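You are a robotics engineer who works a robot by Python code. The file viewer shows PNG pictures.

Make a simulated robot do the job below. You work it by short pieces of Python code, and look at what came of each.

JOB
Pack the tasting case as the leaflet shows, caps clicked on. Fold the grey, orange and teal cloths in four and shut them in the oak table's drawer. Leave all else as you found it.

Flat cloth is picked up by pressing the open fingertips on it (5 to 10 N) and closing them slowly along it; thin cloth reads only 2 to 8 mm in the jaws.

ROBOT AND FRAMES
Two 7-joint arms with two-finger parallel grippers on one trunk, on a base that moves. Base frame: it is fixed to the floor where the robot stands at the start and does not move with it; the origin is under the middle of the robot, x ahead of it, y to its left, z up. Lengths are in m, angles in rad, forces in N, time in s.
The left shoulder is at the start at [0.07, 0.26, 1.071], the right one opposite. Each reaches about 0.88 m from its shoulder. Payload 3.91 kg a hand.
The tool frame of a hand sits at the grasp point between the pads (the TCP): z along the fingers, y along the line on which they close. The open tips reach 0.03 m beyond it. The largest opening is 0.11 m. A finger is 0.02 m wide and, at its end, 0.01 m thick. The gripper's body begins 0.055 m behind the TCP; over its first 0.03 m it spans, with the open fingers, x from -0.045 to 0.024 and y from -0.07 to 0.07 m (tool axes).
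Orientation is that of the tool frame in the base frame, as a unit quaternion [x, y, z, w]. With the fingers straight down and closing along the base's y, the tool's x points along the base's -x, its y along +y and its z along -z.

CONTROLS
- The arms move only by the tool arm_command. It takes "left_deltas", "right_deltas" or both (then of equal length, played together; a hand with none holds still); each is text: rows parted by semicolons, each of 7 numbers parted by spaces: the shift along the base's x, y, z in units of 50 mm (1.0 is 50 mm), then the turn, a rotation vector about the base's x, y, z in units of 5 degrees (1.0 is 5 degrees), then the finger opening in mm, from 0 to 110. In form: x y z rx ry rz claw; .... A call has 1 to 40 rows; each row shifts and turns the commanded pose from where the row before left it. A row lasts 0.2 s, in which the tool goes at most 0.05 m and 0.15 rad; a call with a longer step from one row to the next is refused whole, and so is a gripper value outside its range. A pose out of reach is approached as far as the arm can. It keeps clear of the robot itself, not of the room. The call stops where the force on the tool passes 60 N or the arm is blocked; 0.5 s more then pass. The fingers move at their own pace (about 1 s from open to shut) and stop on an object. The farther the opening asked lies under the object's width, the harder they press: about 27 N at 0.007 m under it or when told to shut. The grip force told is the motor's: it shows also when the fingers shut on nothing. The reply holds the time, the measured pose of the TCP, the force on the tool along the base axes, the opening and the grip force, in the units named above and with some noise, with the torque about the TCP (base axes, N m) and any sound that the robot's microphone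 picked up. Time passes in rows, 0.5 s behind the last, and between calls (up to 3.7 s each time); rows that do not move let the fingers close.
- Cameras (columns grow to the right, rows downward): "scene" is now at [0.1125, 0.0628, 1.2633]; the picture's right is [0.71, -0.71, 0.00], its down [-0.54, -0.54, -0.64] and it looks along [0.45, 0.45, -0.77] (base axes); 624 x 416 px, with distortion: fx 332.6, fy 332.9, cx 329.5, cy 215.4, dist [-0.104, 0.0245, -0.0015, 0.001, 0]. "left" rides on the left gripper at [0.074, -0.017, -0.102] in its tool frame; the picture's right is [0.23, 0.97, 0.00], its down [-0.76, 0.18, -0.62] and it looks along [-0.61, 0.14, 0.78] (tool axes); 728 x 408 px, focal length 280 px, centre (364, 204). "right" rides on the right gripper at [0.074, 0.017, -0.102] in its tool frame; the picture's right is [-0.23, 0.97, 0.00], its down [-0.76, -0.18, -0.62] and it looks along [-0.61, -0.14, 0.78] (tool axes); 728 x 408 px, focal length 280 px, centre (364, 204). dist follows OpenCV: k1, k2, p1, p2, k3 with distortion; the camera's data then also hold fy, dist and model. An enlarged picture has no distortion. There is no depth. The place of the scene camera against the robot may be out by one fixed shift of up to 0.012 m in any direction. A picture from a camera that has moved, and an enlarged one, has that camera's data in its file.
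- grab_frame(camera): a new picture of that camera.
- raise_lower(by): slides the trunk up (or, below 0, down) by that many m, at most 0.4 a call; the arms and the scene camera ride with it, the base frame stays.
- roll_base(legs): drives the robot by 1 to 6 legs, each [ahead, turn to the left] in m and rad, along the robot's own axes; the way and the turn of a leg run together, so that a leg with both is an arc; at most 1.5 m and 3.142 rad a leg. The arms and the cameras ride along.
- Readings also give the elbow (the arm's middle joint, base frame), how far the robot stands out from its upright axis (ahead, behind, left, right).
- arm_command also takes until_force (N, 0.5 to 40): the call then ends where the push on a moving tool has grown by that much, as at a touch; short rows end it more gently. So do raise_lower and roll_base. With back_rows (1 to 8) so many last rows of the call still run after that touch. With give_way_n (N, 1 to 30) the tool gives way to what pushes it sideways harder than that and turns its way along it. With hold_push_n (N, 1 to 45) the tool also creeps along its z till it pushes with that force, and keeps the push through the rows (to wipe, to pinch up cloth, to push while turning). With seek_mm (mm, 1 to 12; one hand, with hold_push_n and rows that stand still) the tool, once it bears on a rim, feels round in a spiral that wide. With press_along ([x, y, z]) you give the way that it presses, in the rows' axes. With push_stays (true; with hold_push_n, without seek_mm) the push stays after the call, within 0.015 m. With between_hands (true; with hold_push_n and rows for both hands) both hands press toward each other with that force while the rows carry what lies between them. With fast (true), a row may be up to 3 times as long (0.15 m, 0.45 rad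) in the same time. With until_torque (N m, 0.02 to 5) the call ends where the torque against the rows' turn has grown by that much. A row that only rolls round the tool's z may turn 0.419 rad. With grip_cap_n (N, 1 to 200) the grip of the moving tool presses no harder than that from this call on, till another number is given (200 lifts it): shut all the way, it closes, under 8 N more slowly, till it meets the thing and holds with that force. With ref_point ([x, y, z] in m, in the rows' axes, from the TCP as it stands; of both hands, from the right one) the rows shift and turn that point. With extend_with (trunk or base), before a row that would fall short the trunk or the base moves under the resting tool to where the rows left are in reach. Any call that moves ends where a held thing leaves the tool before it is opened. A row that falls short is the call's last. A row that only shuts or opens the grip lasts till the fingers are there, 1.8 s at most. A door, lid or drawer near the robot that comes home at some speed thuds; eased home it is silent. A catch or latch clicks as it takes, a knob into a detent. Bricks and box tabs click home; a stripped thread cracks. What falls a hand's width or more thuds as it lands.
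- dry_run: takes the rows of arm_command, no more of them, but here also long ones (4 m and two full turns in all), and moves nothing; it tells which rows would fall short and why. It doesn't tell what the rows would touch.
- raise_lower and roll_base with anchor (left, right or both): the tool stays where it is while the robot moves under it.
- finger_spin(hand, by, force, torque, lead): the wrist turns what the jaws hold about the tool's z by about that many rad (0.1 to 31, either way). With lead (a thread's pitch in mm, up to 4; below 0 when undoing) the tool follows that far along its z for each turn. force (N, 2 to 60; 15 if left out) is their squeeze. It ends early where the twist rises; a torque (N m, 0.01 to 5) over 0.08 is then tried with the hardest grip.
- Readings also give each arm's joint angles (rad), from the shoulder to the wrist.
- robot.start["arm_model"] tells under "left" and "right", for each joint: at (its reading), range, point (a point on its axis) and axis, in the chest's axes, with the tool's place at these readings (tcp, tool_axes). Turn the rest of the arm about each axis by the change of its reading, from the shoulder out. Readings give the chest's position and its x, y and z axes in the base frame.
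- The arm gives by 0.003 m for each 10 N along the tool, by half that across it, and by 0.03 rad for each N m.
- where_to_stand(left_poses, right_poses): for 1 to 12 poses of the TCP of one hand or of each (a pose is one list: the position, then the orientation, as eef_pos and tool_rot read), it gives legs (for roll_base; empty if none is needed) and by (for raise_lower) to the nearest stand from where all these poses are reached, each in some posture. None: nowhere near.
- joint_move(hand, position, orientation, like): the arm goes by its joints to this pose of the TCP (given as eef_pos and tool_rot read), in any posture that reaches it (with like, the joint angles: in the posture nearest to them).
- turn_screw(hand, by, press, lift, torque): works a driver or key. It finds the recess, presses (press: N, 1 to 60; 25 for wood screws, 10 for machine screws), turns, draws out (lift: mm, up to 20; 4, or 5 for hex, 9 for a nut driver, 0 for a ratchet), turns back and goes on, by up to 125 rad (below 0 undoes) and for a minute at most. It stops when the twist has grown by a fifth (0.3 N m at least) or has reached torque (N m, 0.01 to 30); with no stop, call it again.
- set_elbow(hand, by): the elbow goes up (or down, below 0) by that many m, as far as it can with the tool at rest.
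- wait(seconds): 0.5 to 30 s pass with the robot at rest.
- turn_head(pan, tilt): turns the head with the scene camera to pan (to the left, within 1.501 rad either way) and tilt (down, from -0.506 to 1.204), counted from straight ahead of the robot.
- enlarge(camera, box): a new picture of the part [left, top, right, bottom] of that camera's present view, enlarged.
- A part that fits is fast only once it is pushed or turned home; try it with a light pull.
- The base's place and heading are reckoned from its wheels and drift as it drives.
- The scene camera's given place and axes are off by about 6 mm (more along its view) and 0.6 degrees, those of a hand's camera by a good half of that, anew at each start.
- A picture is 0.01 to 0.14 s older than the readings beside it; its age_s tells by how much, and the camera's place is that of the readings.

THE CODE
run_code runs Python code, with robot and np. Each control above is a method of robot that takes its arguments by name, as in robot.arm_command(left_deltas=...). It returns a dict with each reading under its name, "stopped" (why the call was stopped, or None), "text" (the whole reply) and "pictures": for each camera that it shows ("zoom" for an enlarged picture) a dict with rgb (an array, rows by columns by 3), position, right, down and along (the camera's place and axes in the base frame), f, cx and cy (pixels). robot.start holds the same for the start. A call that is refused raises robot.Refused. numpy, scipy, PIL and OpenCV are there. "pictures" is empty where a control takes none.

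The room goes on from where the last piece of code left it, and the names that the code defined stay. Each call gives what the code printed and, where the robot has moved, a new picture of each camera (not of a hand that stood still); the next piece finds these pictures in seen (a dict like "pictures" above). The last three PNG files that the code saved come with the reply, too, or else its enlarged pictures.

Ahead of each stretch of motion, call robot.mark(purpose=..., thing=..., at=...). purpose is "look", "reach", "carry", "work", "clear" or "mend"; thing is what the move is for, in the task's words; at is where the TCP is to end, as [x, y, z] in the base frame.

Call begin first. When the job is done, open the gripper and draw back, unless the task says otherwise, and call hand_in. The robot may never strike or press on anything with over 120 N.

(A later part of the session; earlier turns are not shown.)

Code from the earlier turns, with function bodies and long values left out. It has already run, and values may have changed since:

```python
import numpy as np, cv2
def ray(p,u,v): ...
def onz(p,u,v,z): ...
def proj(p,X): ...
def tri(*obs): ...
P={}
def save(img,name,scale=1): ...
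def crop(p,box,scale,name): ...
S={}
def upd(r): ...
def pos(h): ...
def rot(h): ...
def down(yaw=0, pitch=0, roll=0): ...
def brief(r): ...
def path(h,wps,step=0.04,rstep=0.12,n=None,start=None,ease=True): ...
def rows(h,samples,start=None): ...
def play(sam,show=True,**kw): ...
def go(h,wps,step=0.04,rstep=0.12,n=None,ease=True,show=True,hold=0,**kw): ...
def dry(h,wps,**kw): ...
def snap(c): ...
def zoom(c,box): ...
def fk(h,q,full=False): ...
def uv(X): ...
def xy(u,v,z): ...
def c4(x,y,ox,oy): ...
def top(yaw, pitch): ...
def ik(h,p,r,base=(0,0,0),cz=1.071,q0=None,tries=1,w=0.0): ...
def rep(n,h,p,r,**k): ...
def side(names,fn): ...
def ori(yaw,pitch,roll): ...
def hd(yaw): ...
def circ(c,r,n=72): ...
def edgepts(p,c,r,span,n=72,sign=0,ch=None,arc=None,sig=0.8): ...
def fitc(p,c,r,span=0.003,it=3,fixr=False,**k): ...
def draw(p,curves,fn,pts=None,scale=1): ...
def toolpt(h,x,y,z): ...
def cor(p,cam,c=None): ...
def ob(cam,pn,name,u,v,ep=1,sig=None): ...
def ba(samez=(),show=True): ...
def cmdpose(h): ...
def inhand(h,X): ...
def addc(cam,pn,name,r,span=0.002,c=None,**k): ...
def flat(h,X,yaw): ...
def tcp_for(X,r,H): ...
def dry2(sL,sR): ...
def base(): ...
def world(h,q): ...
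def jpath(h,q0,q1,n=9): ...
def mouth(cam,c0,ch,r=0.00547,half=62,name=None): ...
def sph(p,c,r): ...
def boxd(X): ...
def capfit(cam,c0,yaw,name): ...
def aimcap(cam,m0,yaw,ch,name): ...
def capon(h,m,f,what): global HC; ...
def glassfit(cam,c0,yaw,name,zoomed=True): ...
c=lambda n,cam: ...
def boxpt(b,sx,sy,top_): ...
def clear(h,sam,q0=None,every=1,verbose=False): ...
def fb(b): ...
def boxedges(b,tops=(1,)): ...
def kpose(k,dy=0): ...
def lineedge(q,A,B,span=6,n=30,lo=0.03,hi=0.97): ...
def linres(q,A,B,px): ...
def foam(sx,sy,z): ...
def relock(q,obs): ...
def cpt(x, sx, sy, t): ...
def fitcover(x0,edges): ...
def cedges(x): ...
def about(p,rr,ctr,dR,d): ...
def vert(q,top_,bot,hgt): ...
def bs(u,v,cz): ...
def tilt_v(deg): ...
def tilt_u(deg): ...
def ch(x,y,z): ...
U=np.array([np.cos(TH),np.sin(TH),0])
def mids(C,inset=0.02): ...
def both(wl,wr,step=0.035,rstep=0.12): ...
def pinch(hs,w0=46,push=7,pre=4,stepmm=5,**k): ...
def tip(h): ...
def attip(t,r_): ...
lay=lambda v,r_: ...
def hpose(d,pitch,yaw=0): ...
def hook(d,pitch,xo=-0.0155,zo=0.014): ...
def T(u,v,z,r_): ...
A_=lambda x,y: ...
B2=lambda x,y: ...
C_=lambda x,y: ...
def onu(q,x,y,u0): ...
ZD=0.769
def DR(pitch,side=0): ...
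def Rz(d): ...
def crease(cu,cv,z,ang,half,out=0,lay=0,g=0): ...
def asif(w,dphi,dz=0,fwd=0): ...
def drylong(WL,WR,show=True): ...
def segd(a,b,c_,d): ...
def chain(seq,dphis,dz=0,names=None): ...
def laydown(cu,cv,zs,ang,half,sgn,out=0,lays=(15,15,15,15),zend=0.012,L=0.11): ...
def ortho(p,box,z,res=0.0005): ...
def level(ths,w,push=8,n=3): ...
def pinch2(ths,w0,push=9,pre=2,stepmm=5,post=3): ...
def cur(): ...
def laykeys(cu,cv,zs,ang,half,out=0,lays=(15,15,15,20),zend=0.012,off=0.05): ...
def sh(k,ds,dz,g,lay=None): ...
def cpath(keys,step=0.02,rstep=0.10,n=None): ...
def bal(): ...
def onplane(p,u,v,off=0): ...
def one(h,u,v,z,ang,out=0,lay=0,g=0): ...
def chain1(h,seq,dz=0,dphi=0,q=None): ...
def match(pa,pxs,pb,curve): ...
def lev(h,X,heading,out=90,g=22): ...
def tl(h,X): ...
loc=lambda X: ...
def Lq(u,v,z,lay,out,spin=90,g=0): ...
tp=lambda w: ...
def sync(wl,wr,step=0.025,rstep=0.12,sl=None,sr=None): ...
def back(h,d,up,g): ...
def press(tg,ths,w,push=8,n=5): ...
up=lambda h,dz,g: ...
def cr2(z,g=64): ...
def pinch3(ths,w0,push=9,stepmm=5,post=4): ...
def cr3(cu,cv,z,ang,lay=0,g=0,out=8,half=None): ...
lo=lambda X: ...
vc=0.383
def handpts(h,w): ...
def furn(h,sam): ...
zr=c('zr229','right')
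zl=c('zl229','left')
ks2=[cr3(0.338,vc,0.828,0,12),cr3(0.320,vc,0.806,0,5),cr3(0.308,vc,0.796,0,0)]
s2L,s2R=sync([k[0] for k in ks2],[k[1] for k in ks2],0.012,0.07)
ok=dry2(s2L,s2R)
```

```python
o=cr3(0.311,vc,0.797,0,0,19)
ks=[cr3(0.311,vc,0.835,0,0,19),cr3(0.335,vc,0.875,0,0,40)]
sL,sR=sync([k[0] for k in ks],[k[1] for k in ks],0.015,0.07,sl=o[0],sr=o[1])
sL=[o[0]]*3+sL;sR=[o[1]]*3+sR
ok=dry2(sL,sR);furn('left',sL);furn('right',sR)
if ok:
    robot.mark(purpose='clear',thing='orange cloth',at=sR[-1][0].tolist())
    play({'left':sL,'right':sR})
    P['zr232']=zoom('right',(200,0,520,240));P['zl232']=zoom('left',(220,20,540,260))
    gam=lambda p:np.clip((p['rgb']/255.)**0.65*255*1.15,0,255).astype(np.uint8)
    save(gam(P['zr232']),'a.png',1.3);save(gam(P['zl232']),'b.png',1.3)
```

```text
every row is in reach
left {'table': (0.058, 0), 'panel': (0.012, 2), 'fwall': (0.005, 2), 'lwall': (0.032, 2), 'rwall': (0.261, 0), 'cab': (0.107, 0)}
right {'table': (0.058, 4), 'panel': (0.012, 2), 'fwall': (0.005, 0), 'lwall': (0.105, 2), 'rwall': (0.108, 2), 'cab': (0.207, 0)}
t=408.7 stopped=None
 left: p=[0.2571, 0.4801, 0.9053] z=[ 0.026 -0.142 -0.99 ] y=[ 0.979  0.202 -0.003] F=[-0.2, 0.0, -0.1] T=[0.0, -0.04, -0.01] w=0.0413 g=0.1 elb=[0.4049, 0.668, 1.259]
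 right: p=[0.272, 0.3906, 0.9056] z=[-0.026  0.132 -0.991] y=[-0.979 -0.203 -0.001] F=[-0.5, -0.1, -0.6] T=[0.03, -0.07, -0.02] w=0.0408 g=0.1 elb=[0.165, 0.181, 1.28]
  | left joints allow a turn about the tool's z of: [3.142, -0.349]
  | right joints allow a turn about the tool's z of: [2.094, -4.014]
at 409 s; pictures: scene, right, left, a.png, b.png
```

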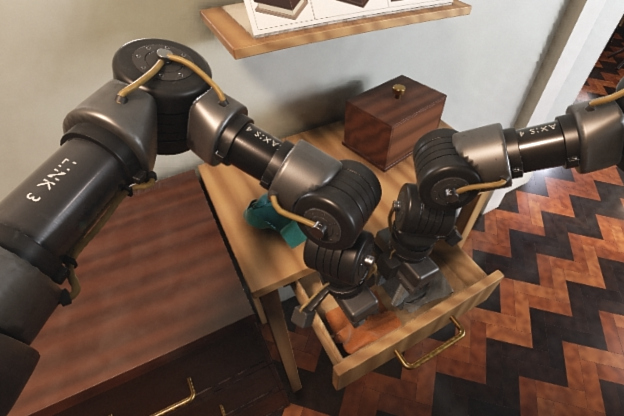

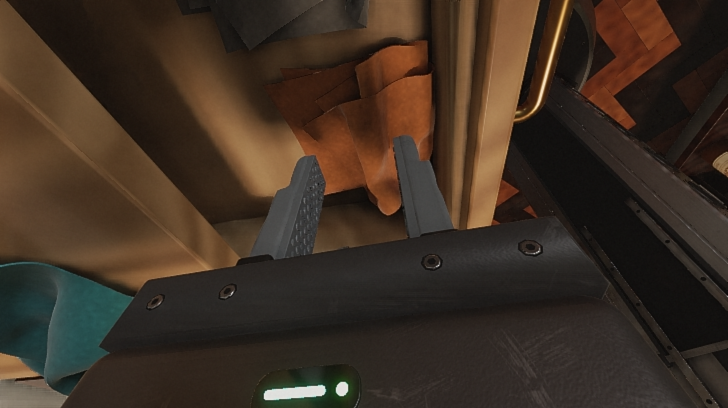

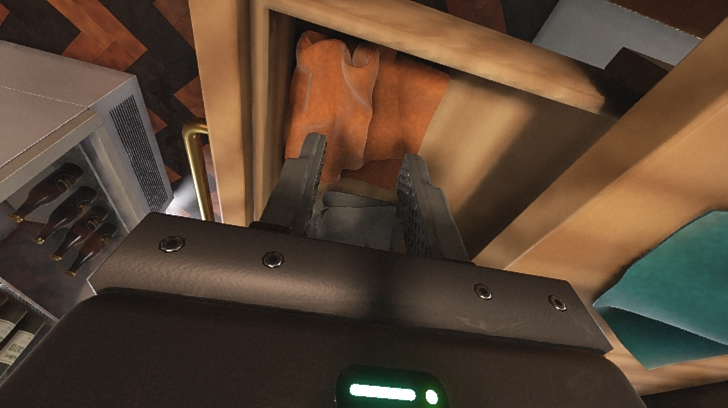

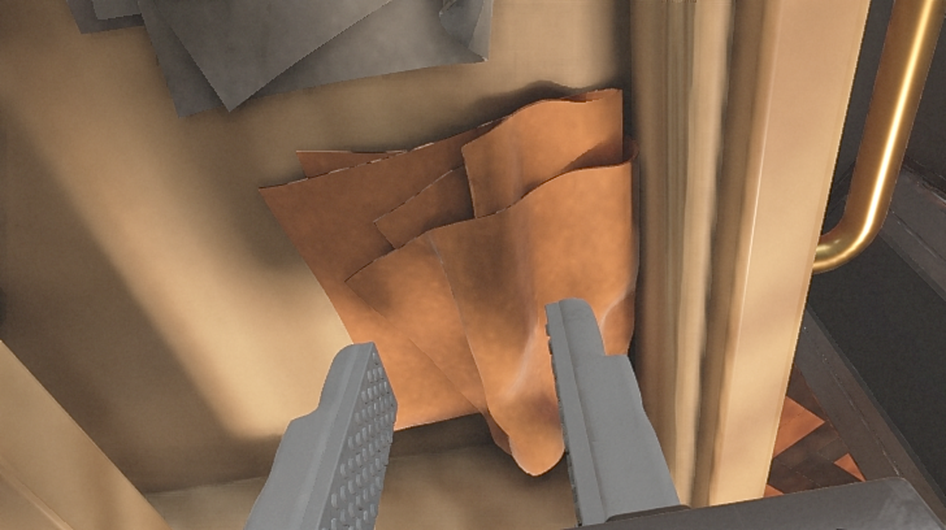

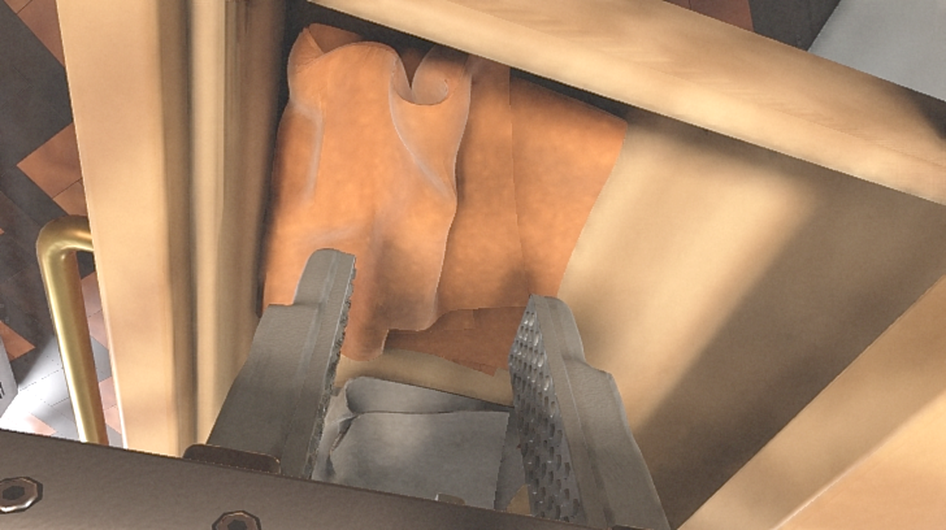

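```python
def G_(p): q=dict(p);q['rgb']=gam(p);return q
bo=(0.26,0.44,0.29,0.49)
zr=c('zr232','right');zl=c('zl232','left')
save(np.hstack([ortho(G_(zr),bo,ZD+0.005,0.0003),ortho(G_(zl),bo,ZD+0.005,0.0003)]),'o.png')
for n,a,b in(('top outer corner',(346,282),(528,305)),('top inner corner',(374,222),(502,368)),('crest inner',(462,147),(385,352)),('crest outer',(430,232),(437,318)),('crest left',(533,475),(420,103))):
    X,e=tri((zr,a[0]/1.3,a[1]/1.3),(zl,b[0]/1.3,b[1]/1.3));print(n,uv(X).round(3),e)
```

```text
top outer corner [0.387 0.367 0.781] [0.0006, 0.0006]
top inner corner [0.375 0.343 0.794] [0.0096, 0.0096]
crest inner [0.332 0.327 0.784] [0.0015, 0.0015]
crest outer [0.35  0.353 0.785] [0.0015, 0.0015]
crest left [0.325 0.45  0.821] [0.0025, 0.0025]
at 409 s; pictures: o.png
```

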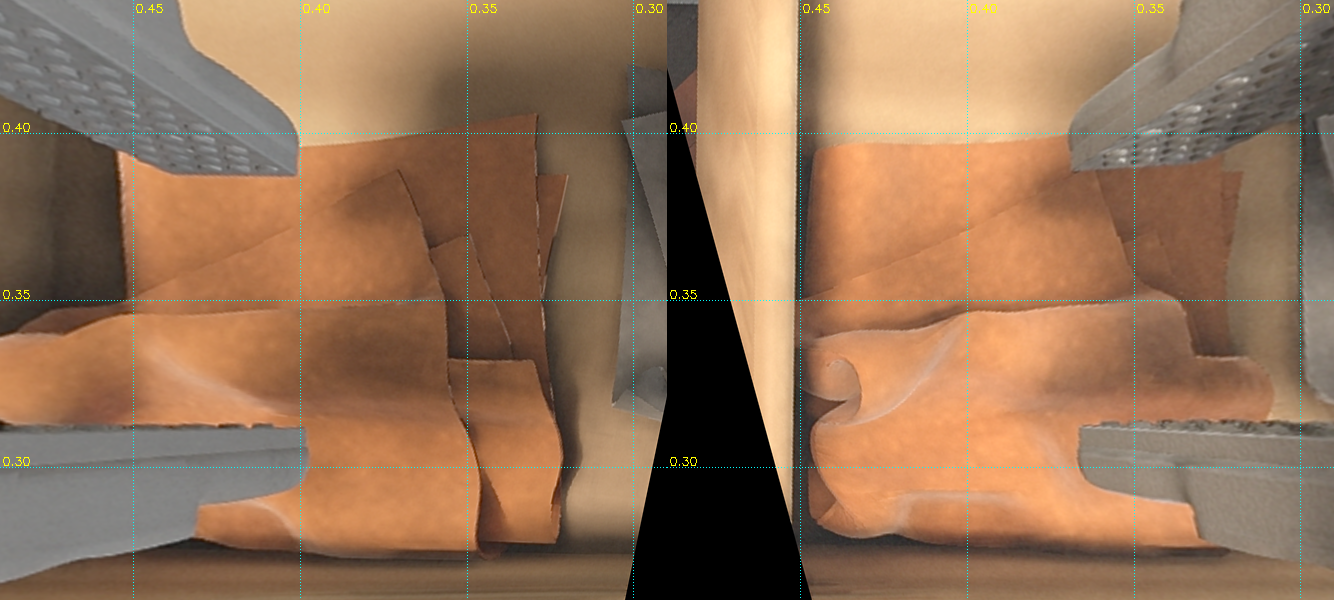

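```python
def byfinger(h,u,v,z,lay,g,which=+1,ang=0,out=0):
    """pose with the far (which=+1) or near (-1) fingertip centre at (u,v,z)"""
    w=one(h,u,v,z,ang,out,lay,g);y=w[1].apply([0,1,0]);y=y*np.sign(y@Rz(ang).apply(U))
    return (w[0]-which*y*(g/2000+0.005),w[1],g)
vs=0.42
wl=[byfinger('left',0.372,vs+0.003,0.835,-6,50,out=3),byfinger('left',0.362,vs,0.795,-10,50),byfinger('left',0.356,vs,0.780,-10,50)]
wr=[one('right',0.345,0.315,0.90,0,10,0,41),one('right',0.36,0.28,0.93,0,12,0,41),one('right',0.365,0.27,0.94,0,12,0,41)]
sL,sR=sync(wl,wr,0.02,0.08)
dr=[byfinger('left',0.356+0.018*f,vs,0.780,-10+9.5*f,50) for f in np.linspace(0.2,1,5)]
op=[byfinger('left',0.374-0.06,vs,0.776,0,g,-1) for g in np.linspace(56,94,7)]
ok=dry2(sL+dr+op,sR);furn('left',sL);furn('left',[(w[0]-[0,0,0.005],w[1],w[2]) for w in dr]);furn('left',op);furn('right',sR)
```

```text
every row is in reach
left {'table': (0.02, 5), 'panel': (0.016, 7), 'fwall': (0.014, 7), 'lwall': (0.032, 7), 'rwall': (0.244, 7), 'cab': (0.083, 5)}
left {'table': (0.025, 4), 'panel': (0.005, 2), 'fwall': (0.012, 4), 'lwall': (0.031, 0), 'rwall': (0.244, 2), 'cab': (0.084, 0)}
left {'table': (0.004, 6), 'panel': (0.009, 0), 'fwall': (0.012, 0), 'lwall': (0.033, 0), 'rwall': (0.244, 6), 'cab': (0.073, 6)}
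right {'table': (0.059, 5), 'panel': (0.041, 0), 'fwall': (0.042, 0), 'lwall': (0.132, 0), 'rwall': (0.157, 7), 'cab': (0.224, 0)}
at 409 s; pictures: scene
```

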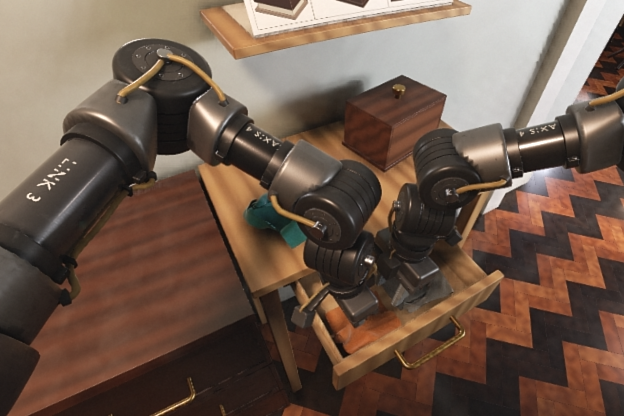

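```python
robot.mark(purpose='work',thing='orange cloth',at=op[-1][0].tolist())
play({'left':sL,'right':sR})
q=proj(cor(snap('right'),'right'),xy(0.35,0.39,ZD+0.01));P['zr233']=zoom('right',(q[0]-100,q[1]-65,q[0]+100,q[1]+65));save(gam(P['zr233']),'a.png',1.5)
```

```text
t=410.7 stopped=None
 left: p=[0.2545, 0.4704, 0.814] z=[-0.172 -0.025 -0.985] y=[ 0.97   0.17  -0.173] F=[0.2, -0.1, 0.8] T=[0.03, -0.03, 0.01] w=0.0502 g=0.1 elb=[0.396, 0.662, 1.184]
 right: p=[0.3147, 0.3221, 0.9692] z=[-0.043  0.205 -0.978] y=[-0.986 -0.168  0.008] F=[-0.5, 0.0, -0.5] T=[0.02, -0.07, -0.02] w=0.0408 g=0.1 elb=[0.134, 0.149, 1.318]
  | left joints allow a turn about the tool's z of: [5.411, -0.873]
  | right joints allow a turn about the tool's z of: [2.269, -3.84]
at 411 s; pictures: scene, right, left, a.png
```

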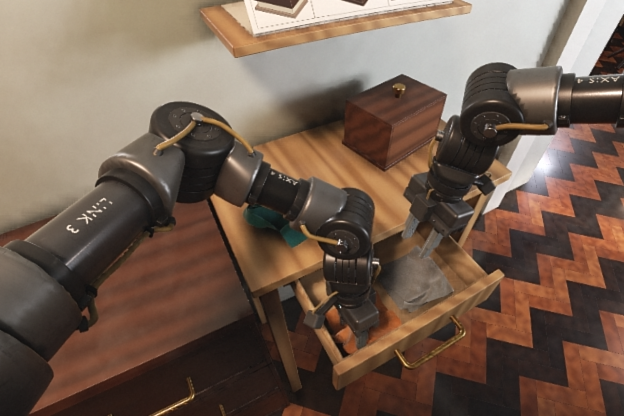

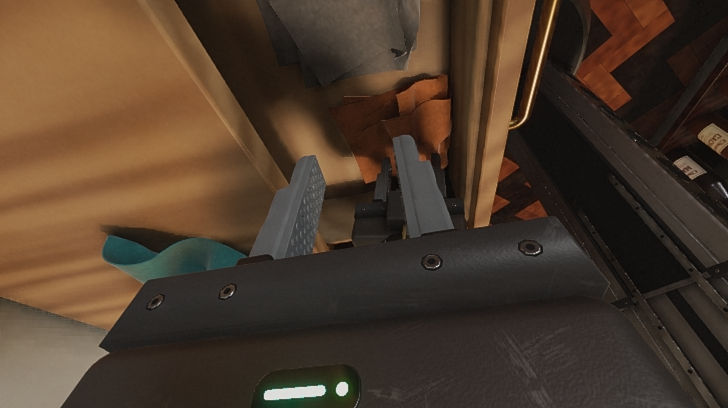

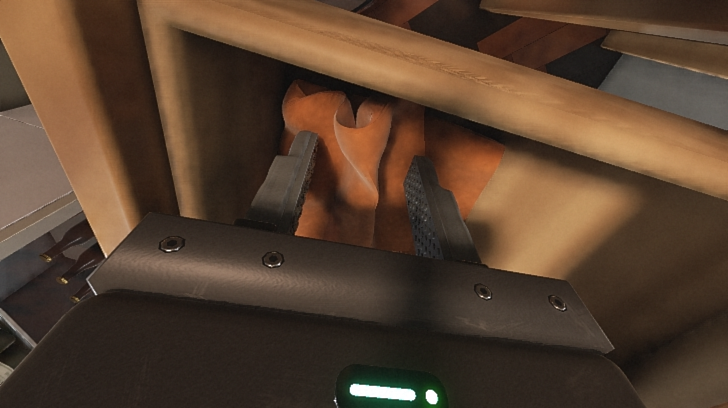

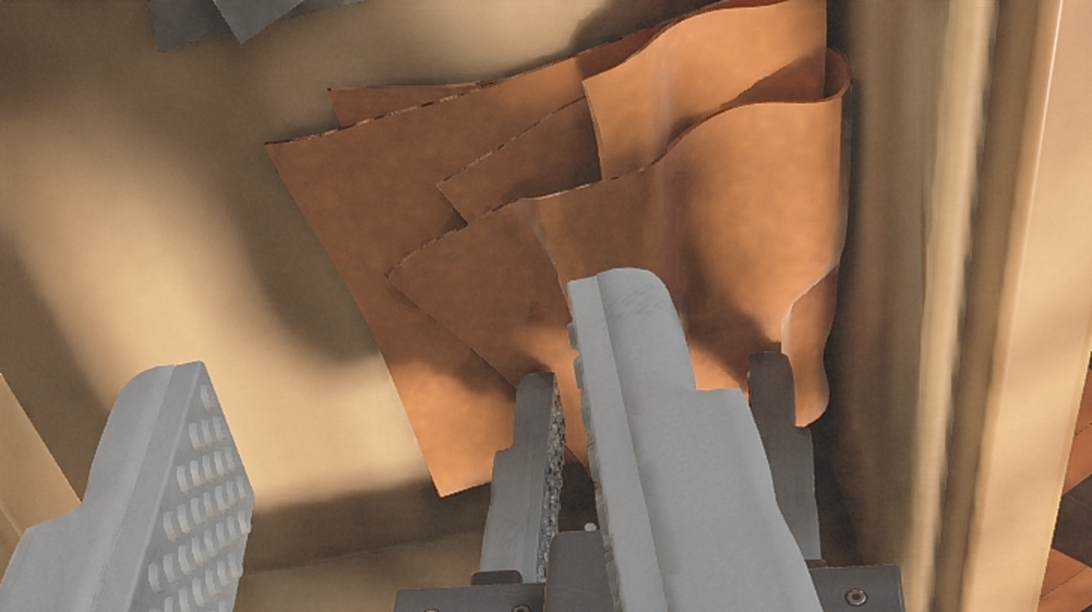

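```python
T0={h:np.array(S[h+'_ft_torque']) for h in('left','right')}
w0_=(pos('left'),rot('left'),50.)
dr=[byfinger('left',0.356+0.019*f,vs,0.780,-10+9.7*f,50) for f in np.linspace(0.125,1,8)]
play({'left':[w0_]*5+dr+[dr[-1]]*2},hold_push_n=5);bal()
q=proj(cor(snap('right'),'right'),xy(0.35,0.39,ZD+0.01));P['zr234']=zoom('right',(q[0]-100,q[1]-65,q[0]+100,q[1]+65));save(gam(P['zr234']),'a.png',1.5)
```

```text
t=413.9 stopped=None
 left: p=[0.2663, 0.4724, 0.8084] z=[-0.011 -0.004 -1.   ] y=[ 0.986  0.168 -0.012] F=[-2.0, -0.2, 4.8] T=[-0.01, 0.01, -0.01] w=0.0502 g=0.2 elb=[0.384, 0.643, 1.188]
 right: p=[0.3142, 0.3225, 0.9693] z=[-0.041  0.204 -0.978] y=[-0.986 -0.169  0.006] F=[-0.5, 0.0, -0.4] T=[0.02, -0.06, -0.02] w=0.0408 g=0.1 elb=[0.135, 0.149, 1.318]
  | left joints allow a turn about the tool's z of: [5.585, -0.698]
left F [-2.  -0.2  4.8] T about crease 0.046 centre of pressure (far +) 0.0029 tip [0.3432 0.4195 0.7784] y.z -0.0115
right F [-0.5  0.  -0.4] T about crease 0.01 centre of pressure (far +) -0.0121 tip [0.3648 0.2699 0.94  ] y.z 0.0063
at 414 s; pictures: scene, left, a.png
```

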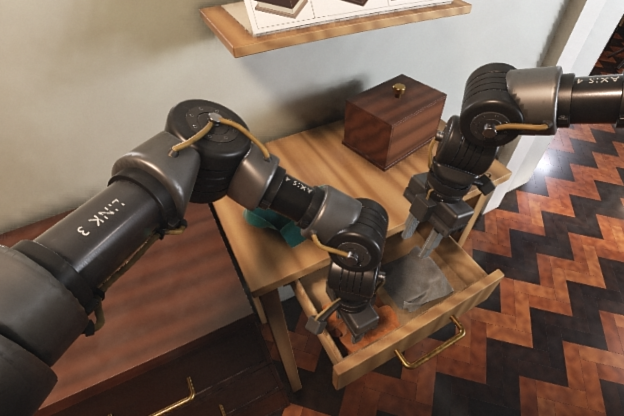

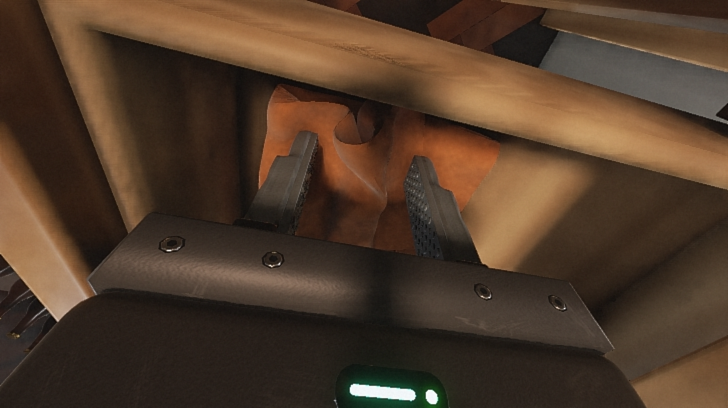

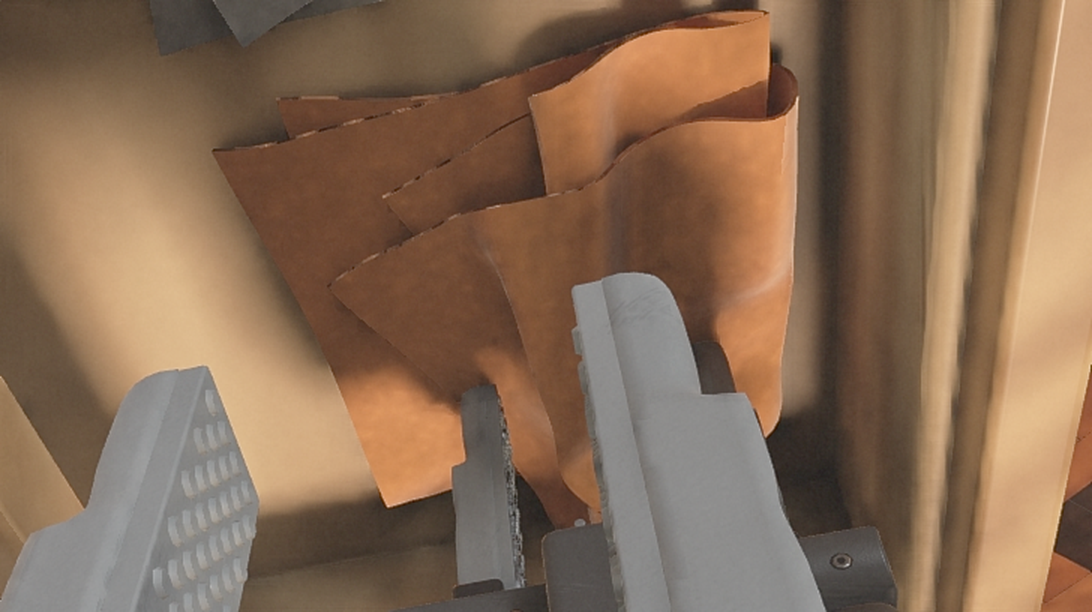

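```python
t0=uv(tip('left'));un=t0[0]-0.030
op=[byfinger('left',un,t0[1],t0[2],-0.3,g,-1) for g in np.linspace(56,92,7)]
play({'left':op+[op[-1]]*2},hold_push_n=5);bal()
P['zr235']=zoom('right',(q[0]-100,q[1]-65,q[0]+100,q[1]+65));save(gam(P['zr235']),'a.png',1.5)
```

```text
t=416.1 stopped=None
 left: p=[0.2873, 0.4762, 0.8087] z=[-0.005 -0.003 -1.   ] y=[ 0.987  0.162 -0.006] F=[-1.5, -0.3, 3.4] T=[0.0, -0.04, -0.01] w=0.0915 g=0.0 elb=[0.391, 0.653, 1.191]
 right: p=[0.3143, 0.3224, 0.9691] z=[-0.043  0.205 -0.978] y=[-0.986 -0.169  0.008] F=[-0.3, -0.2, -0.7] T=[0.05, -0.04, -0.02] w=0.0408 g=0.1 elb=[0.135, 0.149, 1.318]
  | left joints allow a turn about the tool's z of: [5.411, -0.873]
left F [-1.5 -0.3  3.4] T about crease -0.005 centre of pressure (far +) 0.0149 tip [0.3647 0.4196 0.7787] y.z -0.0059
right F [-0.3 -0.2 -0.7] T about crease 0.024 centre of pressure (far +) 0.0205 tip [0.3648 0.2698 0.9398] y.z 0.0076
at 416 s; pictures: scene, left, a.png
```

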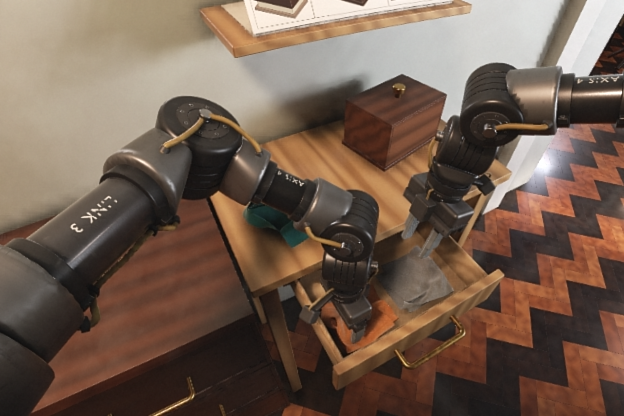

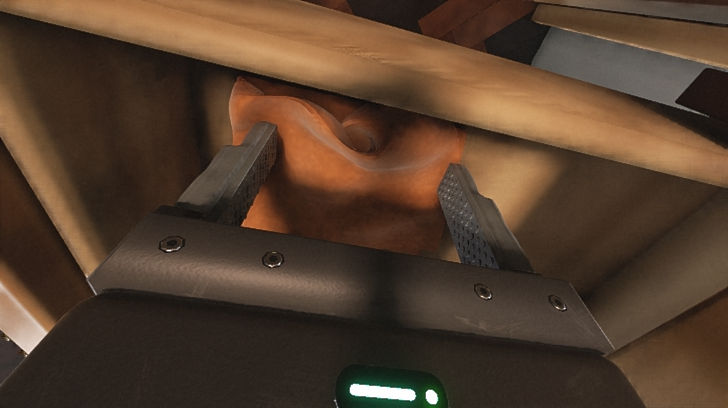

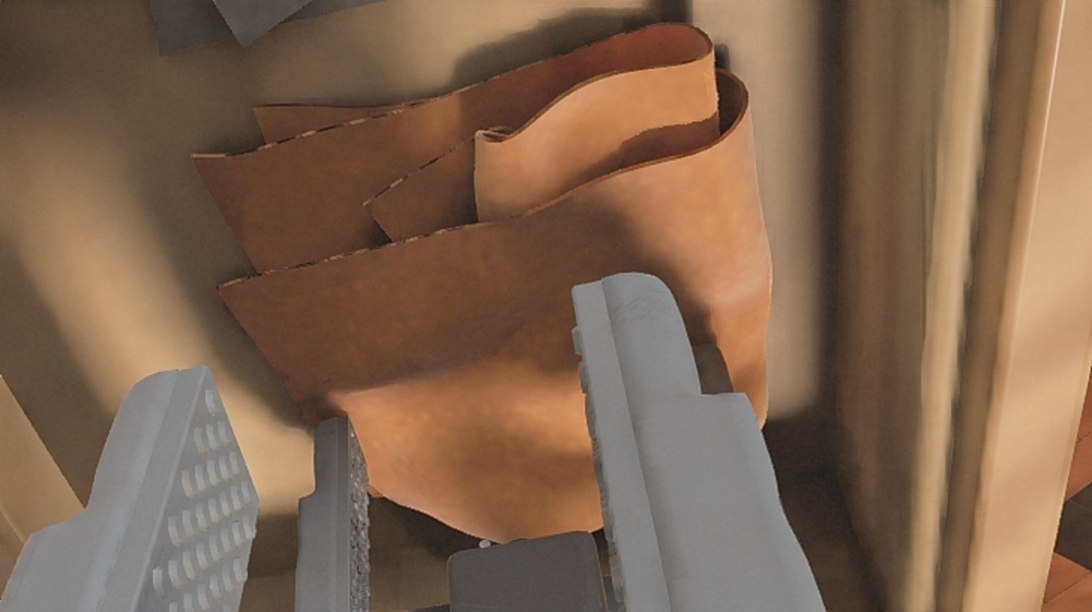

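```python
zr=c('zr235','right')
for n,px,z in(('outer top corner',(218,287),0.776),('inner top corner',(366,205),0.775),('inner tuck',(476,133),0.785),('bottom inner',(192,156),0.772),('bottom outer',(253,107),0.771),('crease inner',(712,45),0.78),('crease outer',(748,95),0.78),('outer edge at tuck',(480,222),0.785),('outer edge at inner corner',(390,242),0.777)):
    print(n,uv(onz(zr,px[0]/1.5,px[1]/1.5,z)).round(3))
save(ortho(G_(zr),bo,ZD+0.007,0.0003),'o.png')
```

```text
outer top corner [0.431 0.363 0.776]
inner top corner [0.388 0.35  0.775]
inner tuck [0.358 0.332 0.785]
bottom inner [0.425 0.328 0.772]
bottom outer [0.407 0.321 0.771]
crease inner [0.304 0.328 0.78 ]
crease outer [0.297 0.342 0.78 ]
outer edge at tuck [0.362 0.355 0.785]
outer edge at inner corner [0.385 0.36  0.777]
at 416 s; pictures: o.png
```

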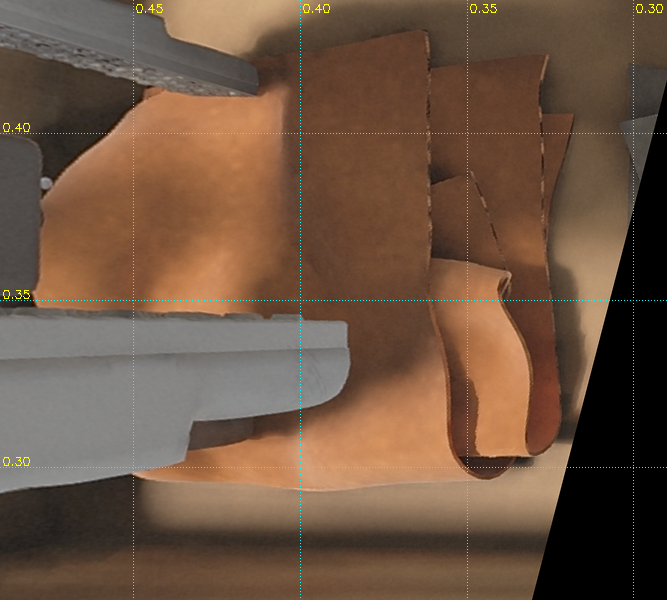

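```python
wl=[up('left',0.05,92.),one('left',0.36,0.435,0.90,0,4,0,70),one('left',0.37,0.50,0.97,0,10,0,50),one('left',0.37,0.52,0.985,0,10,0,50)]
vr=0.351
wr=[one('right',0.36,0.275,0.935,0,12,0,46),one('right',0.355,0.30,0.89,0,8,0,50),one('right',0.348,0.342,0.83,-6,2,0,50),one('right',0.347,vr+0.002,0.805,-8,0,0,50)]
sL,sR=sync(wl,wr,0.025,0.08);ok=dry2(sL,sR);furn('left',sL);furn('right',sR)
if ok:
    robot.mark(purpose='work',thing='orange cloth',at=wr[-1][0].tolist())
    play({'left':sL,'right':sR})
    P['r236']=snap('right');P['l236']=snap('left')
    q2=proj(c('l236','left'),xy(0.36,0.40,ZD+0.01));P['zl236']=zoom('left',(q2[0]-90,q2[1]-60,q2[0]+90,q2[1]+60));save(gam(P['zl236']),'b.png',1.5)
    save(ortho(G_(c('r236','right')),bo,ZD+0.007,0.0003),'o.png')
```

```text
every row is in reach
left {'table': (0.005, 0), 'panel': (0.029, 0), 'fwall': (0.023, 0), 'lwall': (0.04, 3), 'rwall': (0.245, 0), 'cab': (0.074, 0)}
right {'table': (0.017, 11), 'panel': (0.025, 11), 'fwall': (0.026, 11), 'lwall': (0.079, 11), 'rwall': (0.144, 10), 'cab': (0.191, 11)}
t=419.2 stopped=None
 left: p=[0.2754, 0.581, 1.0124] z=[ 0.032 -0.167 -0.985] y=[0.985 0.174 0.002] F=[-0.1, 0.0, -0.1] T=[0.0, -0.01, -0.01] w=0.0497 g=0.0 elb=[0.432, 0.773, 1.35]
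 right: p=[0.2812, 0.4075, 0.8348] z=[ 0.004  0.001 -1.   ] y=[-1.    -0.025 -0.004] F=[-0.1, 0.3, -0.1] T=[-0.05, -0.03, -0.01] w=0.0497 g=0.0 elb=[0.193, 0.231, 1.228]
  | left joints allow a turn about the tool's z of: [5.585, -0.175]
  | right joints allow a turn about the tool's z of: [1.92, -4.363]
at 419 s; pictures: scene, right, left, b.png, o.png
```

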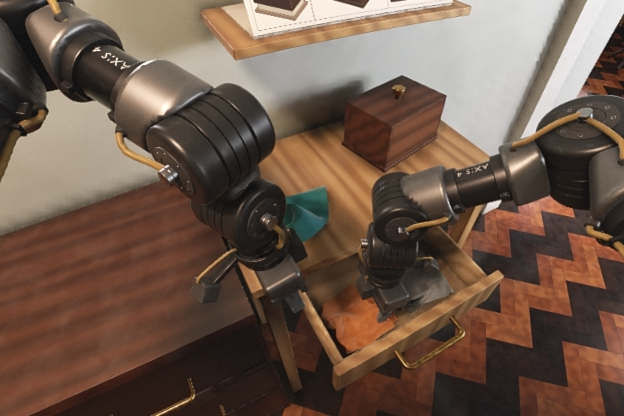

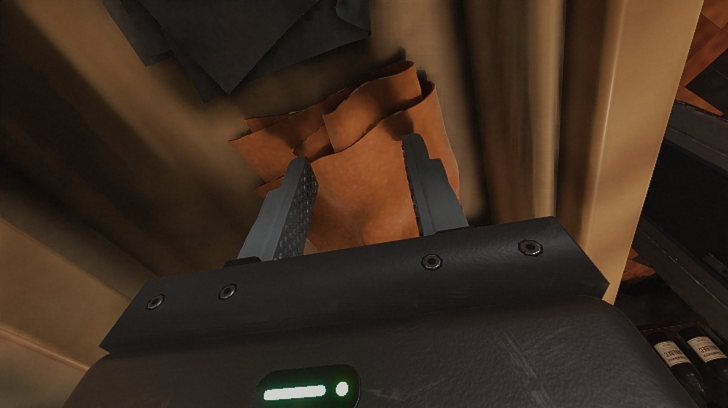

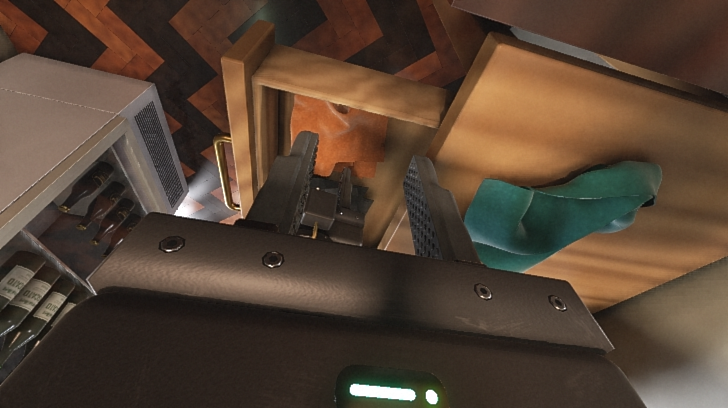

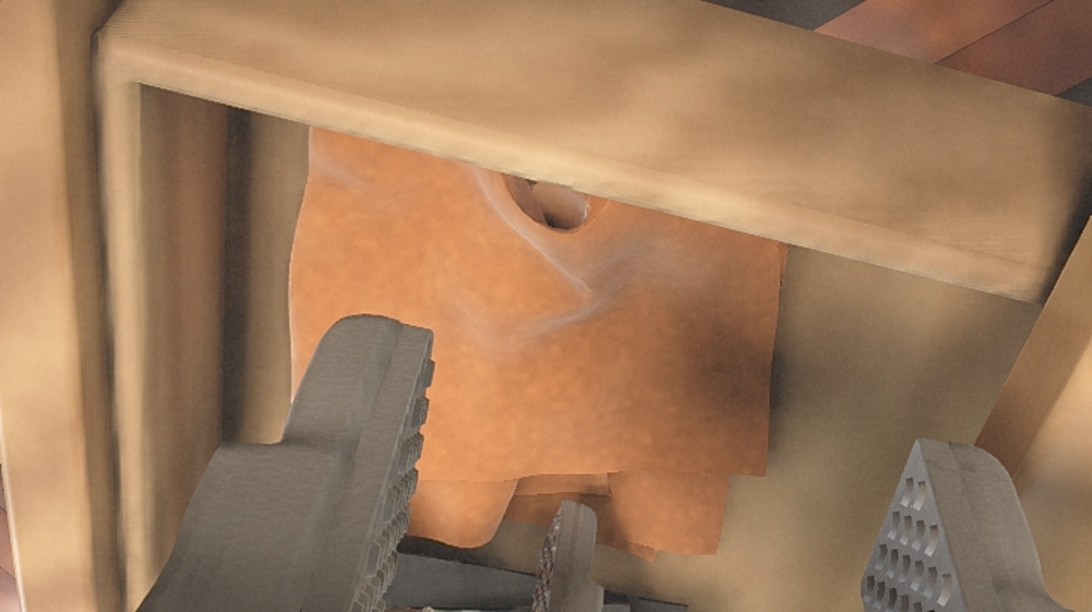

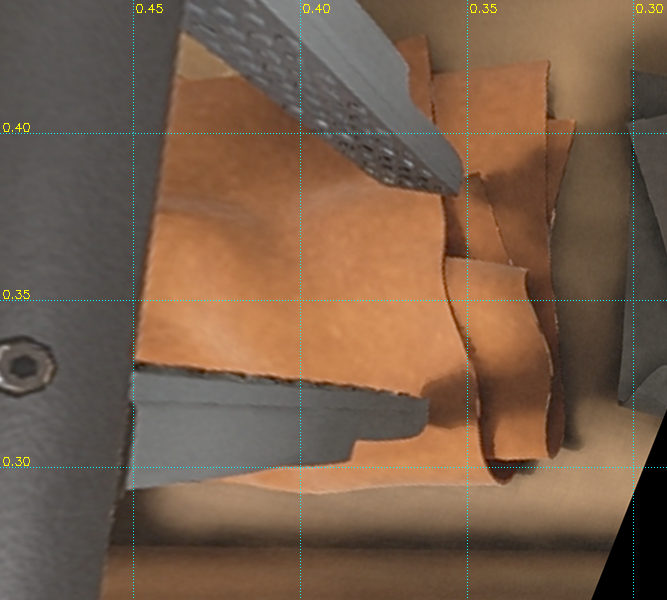

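```python
T0={h:np.array(S[h+'_ft_torque']) for h in('left','right')}
w1=one('right',0.346,0.350,0.782,-6,0,-0.7,50)
go('right',[w1],step=0.012,show=False)
t0=uv(tip('right'));nf=t0[:2]-0.03*np.array([np.cos(np.radians(-6)),np.sin(np.radians(-6))])
op=[byfinger('right',nf[0],nf[1],t0[2],-0.7,g,-1,ang=-6) for g in np.linspace(56,82,5)];furn('right',[(w[0]-[0,0,0.005],w[1],w[2]) for w in op])
play({'right':[(pos('right'),w1[1],50.)]*6},show=False,hold_push_n=5);bal()
```

```text
right {'table': (0.002, 4), 'panel': (0.01, 0), 'fwall': (0.014, 0), 'lwall': (0.075, 1), 'rwall': (0.126, 4), 'cab': (0.193, 0)}
code148:7: RuntimeWarning: divide by zero encountered in scalar divide
  print(h,'F',F.round(1),'T about crease',round(dT@x,3),'centre of pressure (far +)',round(-(dT@x+0.03*(F@y))/F[2],4),'tip',uv(tip(h)).round(4),'y.z',round(rot(h).apply([0,1,0])[2],4))
left F [-0.2 -0.1  0. ] T about crease -0.025 centre of pressure (far +) inf tip [0.371  0.5202 0.9826] y.z 0.0021
right F [-0.3 -0.3  4.4] T about crease 0.009 centre of pressure (far +) 0.0002 tip [0.3461 0.3502 0.7797] y.z 0.0198
at 422 s; pictures: scene, right
```

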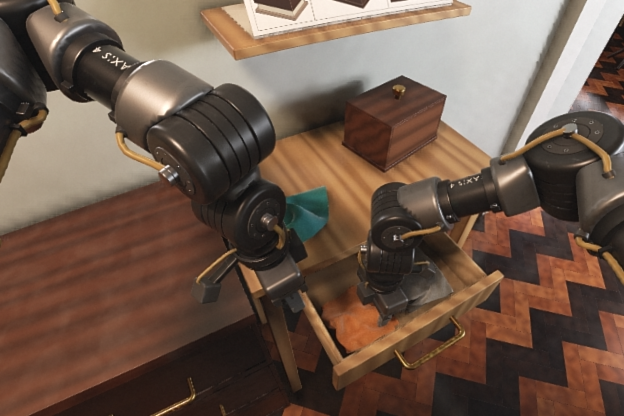

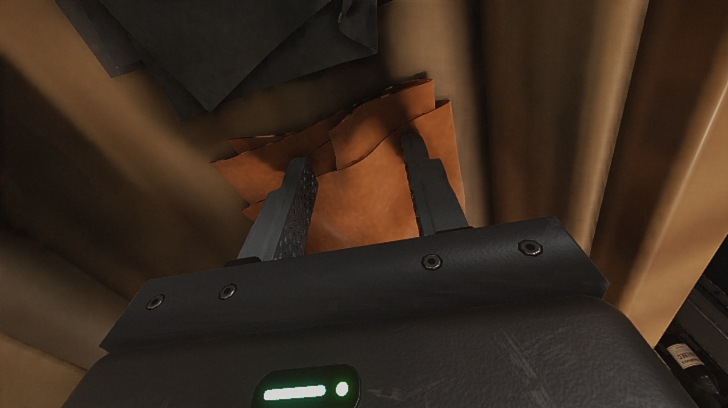

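```python
p0=pos('right');r0=rot('right');dv=xy(0.0115,-0.002,0)
op=[(p0+dv*f,r0,50+32*f) for f in np.linspace(0.2,1,5)];furn('right',op)
play({'right':op+[op[-1]]*2},hold_push_n=5)
P['r237']=snap('right');save(ortho(G_(c('r237','right')),bo,ZD+0.007,0.0003),'o.png')
P['zl237']=zoom('left',(q2[0]-90,q2[1]-60,q2[0]+90,q2[1]+60));save(gam(P['zl237']),'b.png',1.5)
```

```text
right {'table': (0.006, 4), 'panel': (0.01, 0), 'fwall': (0.017, 0), 'lwall': (0.075, 0), 'rwall': (0.127, 4), 'cab': (0.193, 0)}
t=423.5 stopped=None
 left: p=[0.2749, 0.5813, 1.0124] z=[ 0.032 -0.167 -0.985] y=[0.985 0.174 0.002] F=[-0.3, -0.2, -0.3] T=[0.02, -0.05, 0.0] w=0.0497 g=0.0 elb=[0.432, 0.773, 1.35]
 right: p=[0.2922, 0.4044, 0.8089] z=[-0.01   0.001 -1.   ] y=[-0.998 -0.066  0.01 ] F=[-2.3, -0.2, 6.6] T=[-0.01, -0.29, 0.0] w=0.081 g=0.1 elb=[0.195, 0.239, 1.208]
  | right joints allow a turn about the tool's z of: [2.094, -4.189]
at 423 s; pictures: scene, right, o.png, b.png
```

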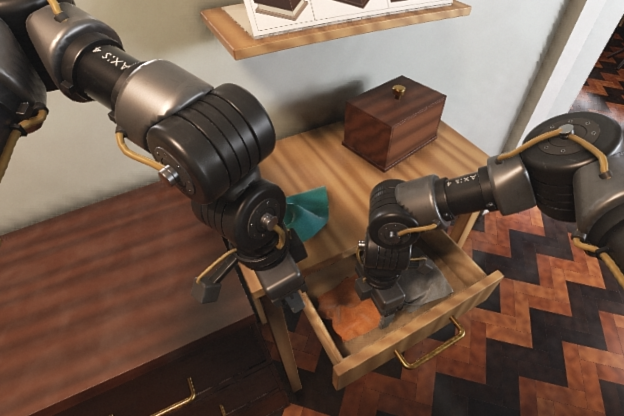

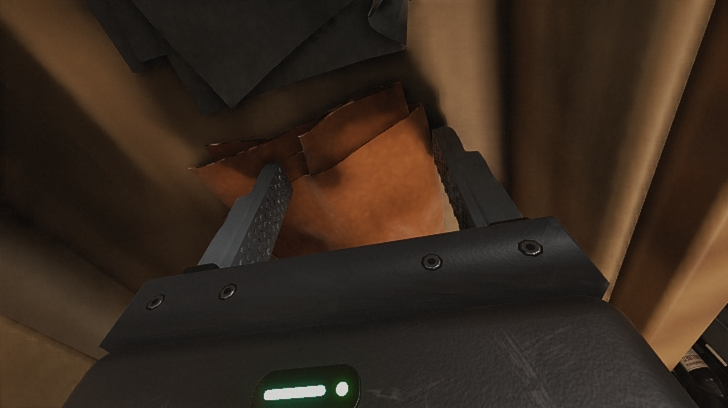

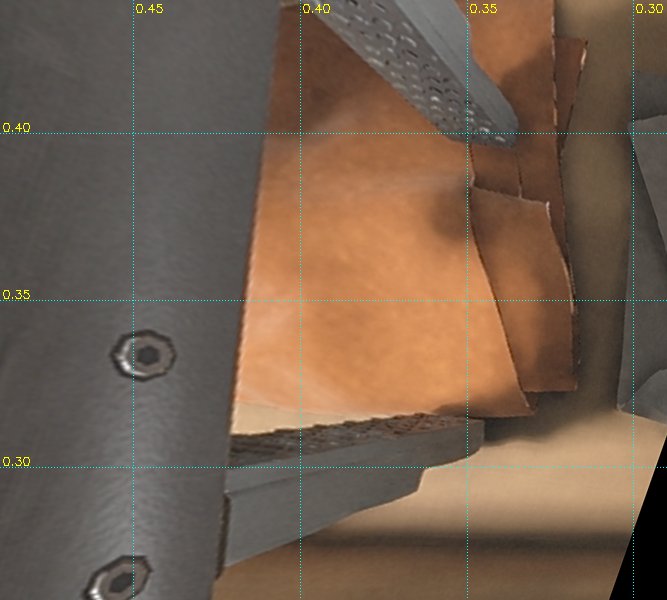

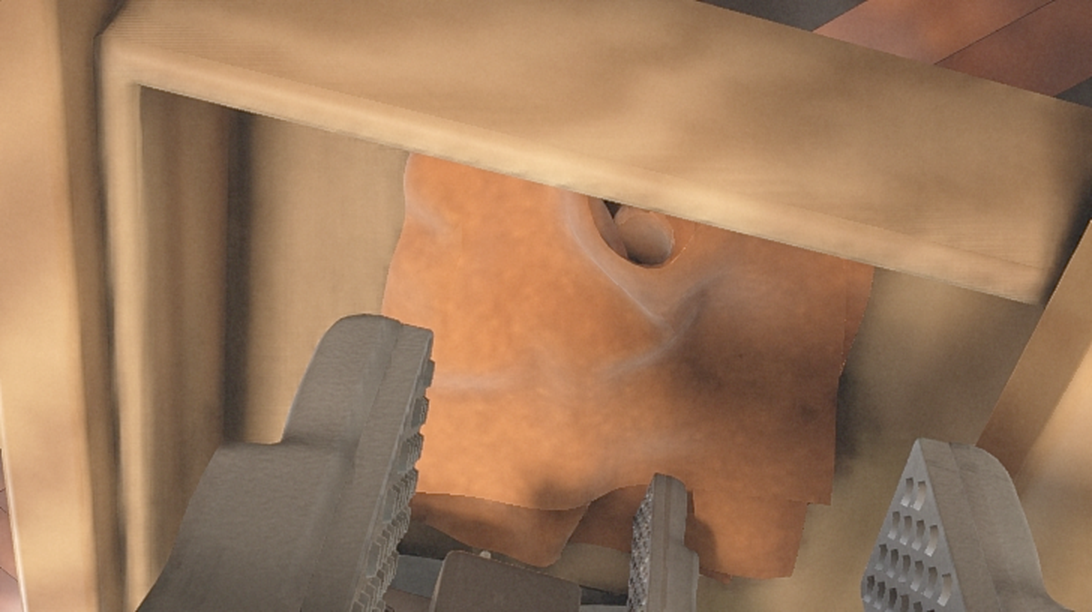

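```python
wr=[(pos('right')+[0,0,0.04]-0.004*U,rot('right'),81.),one('right',0.35,0.33,0.90,0,0,0,60),one('right',0.355,0.30,0.955,0,0,0,50)]
s=path('right',wr,step=0.03);furn('right',s)
robot.mark(purpose='clear',thing='orange cloth',at=s[-1][0].tolist())
play({'right':s})
P['r238']=snap('right');P['s238']=snap('scene')
P['zr238']=zoom('right',(250,0,480,190));save(gam(P['zr238']),'a.png',1.5)
P['zs238']=zoom('scene',(315,245,455,360));save(gam(P['zs238']),'c.png',2)
P['zl238']=zoom('left',(q2[0]-90,q2[1]-60,q2[0]+90,q2[1]+100));save(gam(P['zl238']),'b.png',1.5)
```

```text
right {'table': (0.009, 0), 'panel': (0.02, 0), 'fwall': (0.019, 0), 'lwall': (0.08, 0), 'rwall': (0.132, 0), 'cab': (0.194, 0)}
t=425.8 stopped=None
 left: p=[0.2753, 0.581, 1.0127] z=[ 0.032 -0.167 -0.985] y=[0.985 0.174 0.002] F=[-0.1, 0.3, 0.1] T=[-0.03, -0.02, 0.0] w=0.0497 g=0.1 elb=[0.432, 0.773, 1.351]
 right: p=[0.2982, 0.356, 0.984] z=[-0.002  0.001 -1.   ] y=[-0.985 -0.17   0.001] F=[-0.3, 0.1, -0.6] T=[-0.03, -0.05, 0.0] w=0.0513 g=0.0 elb=[0.158, 0.188, 1.343]
  | right joints allow a turn about the tool's z of: [2.094, -4.189]
at 426 s; pictures: scene, right, a.png, c.png, b.png
```

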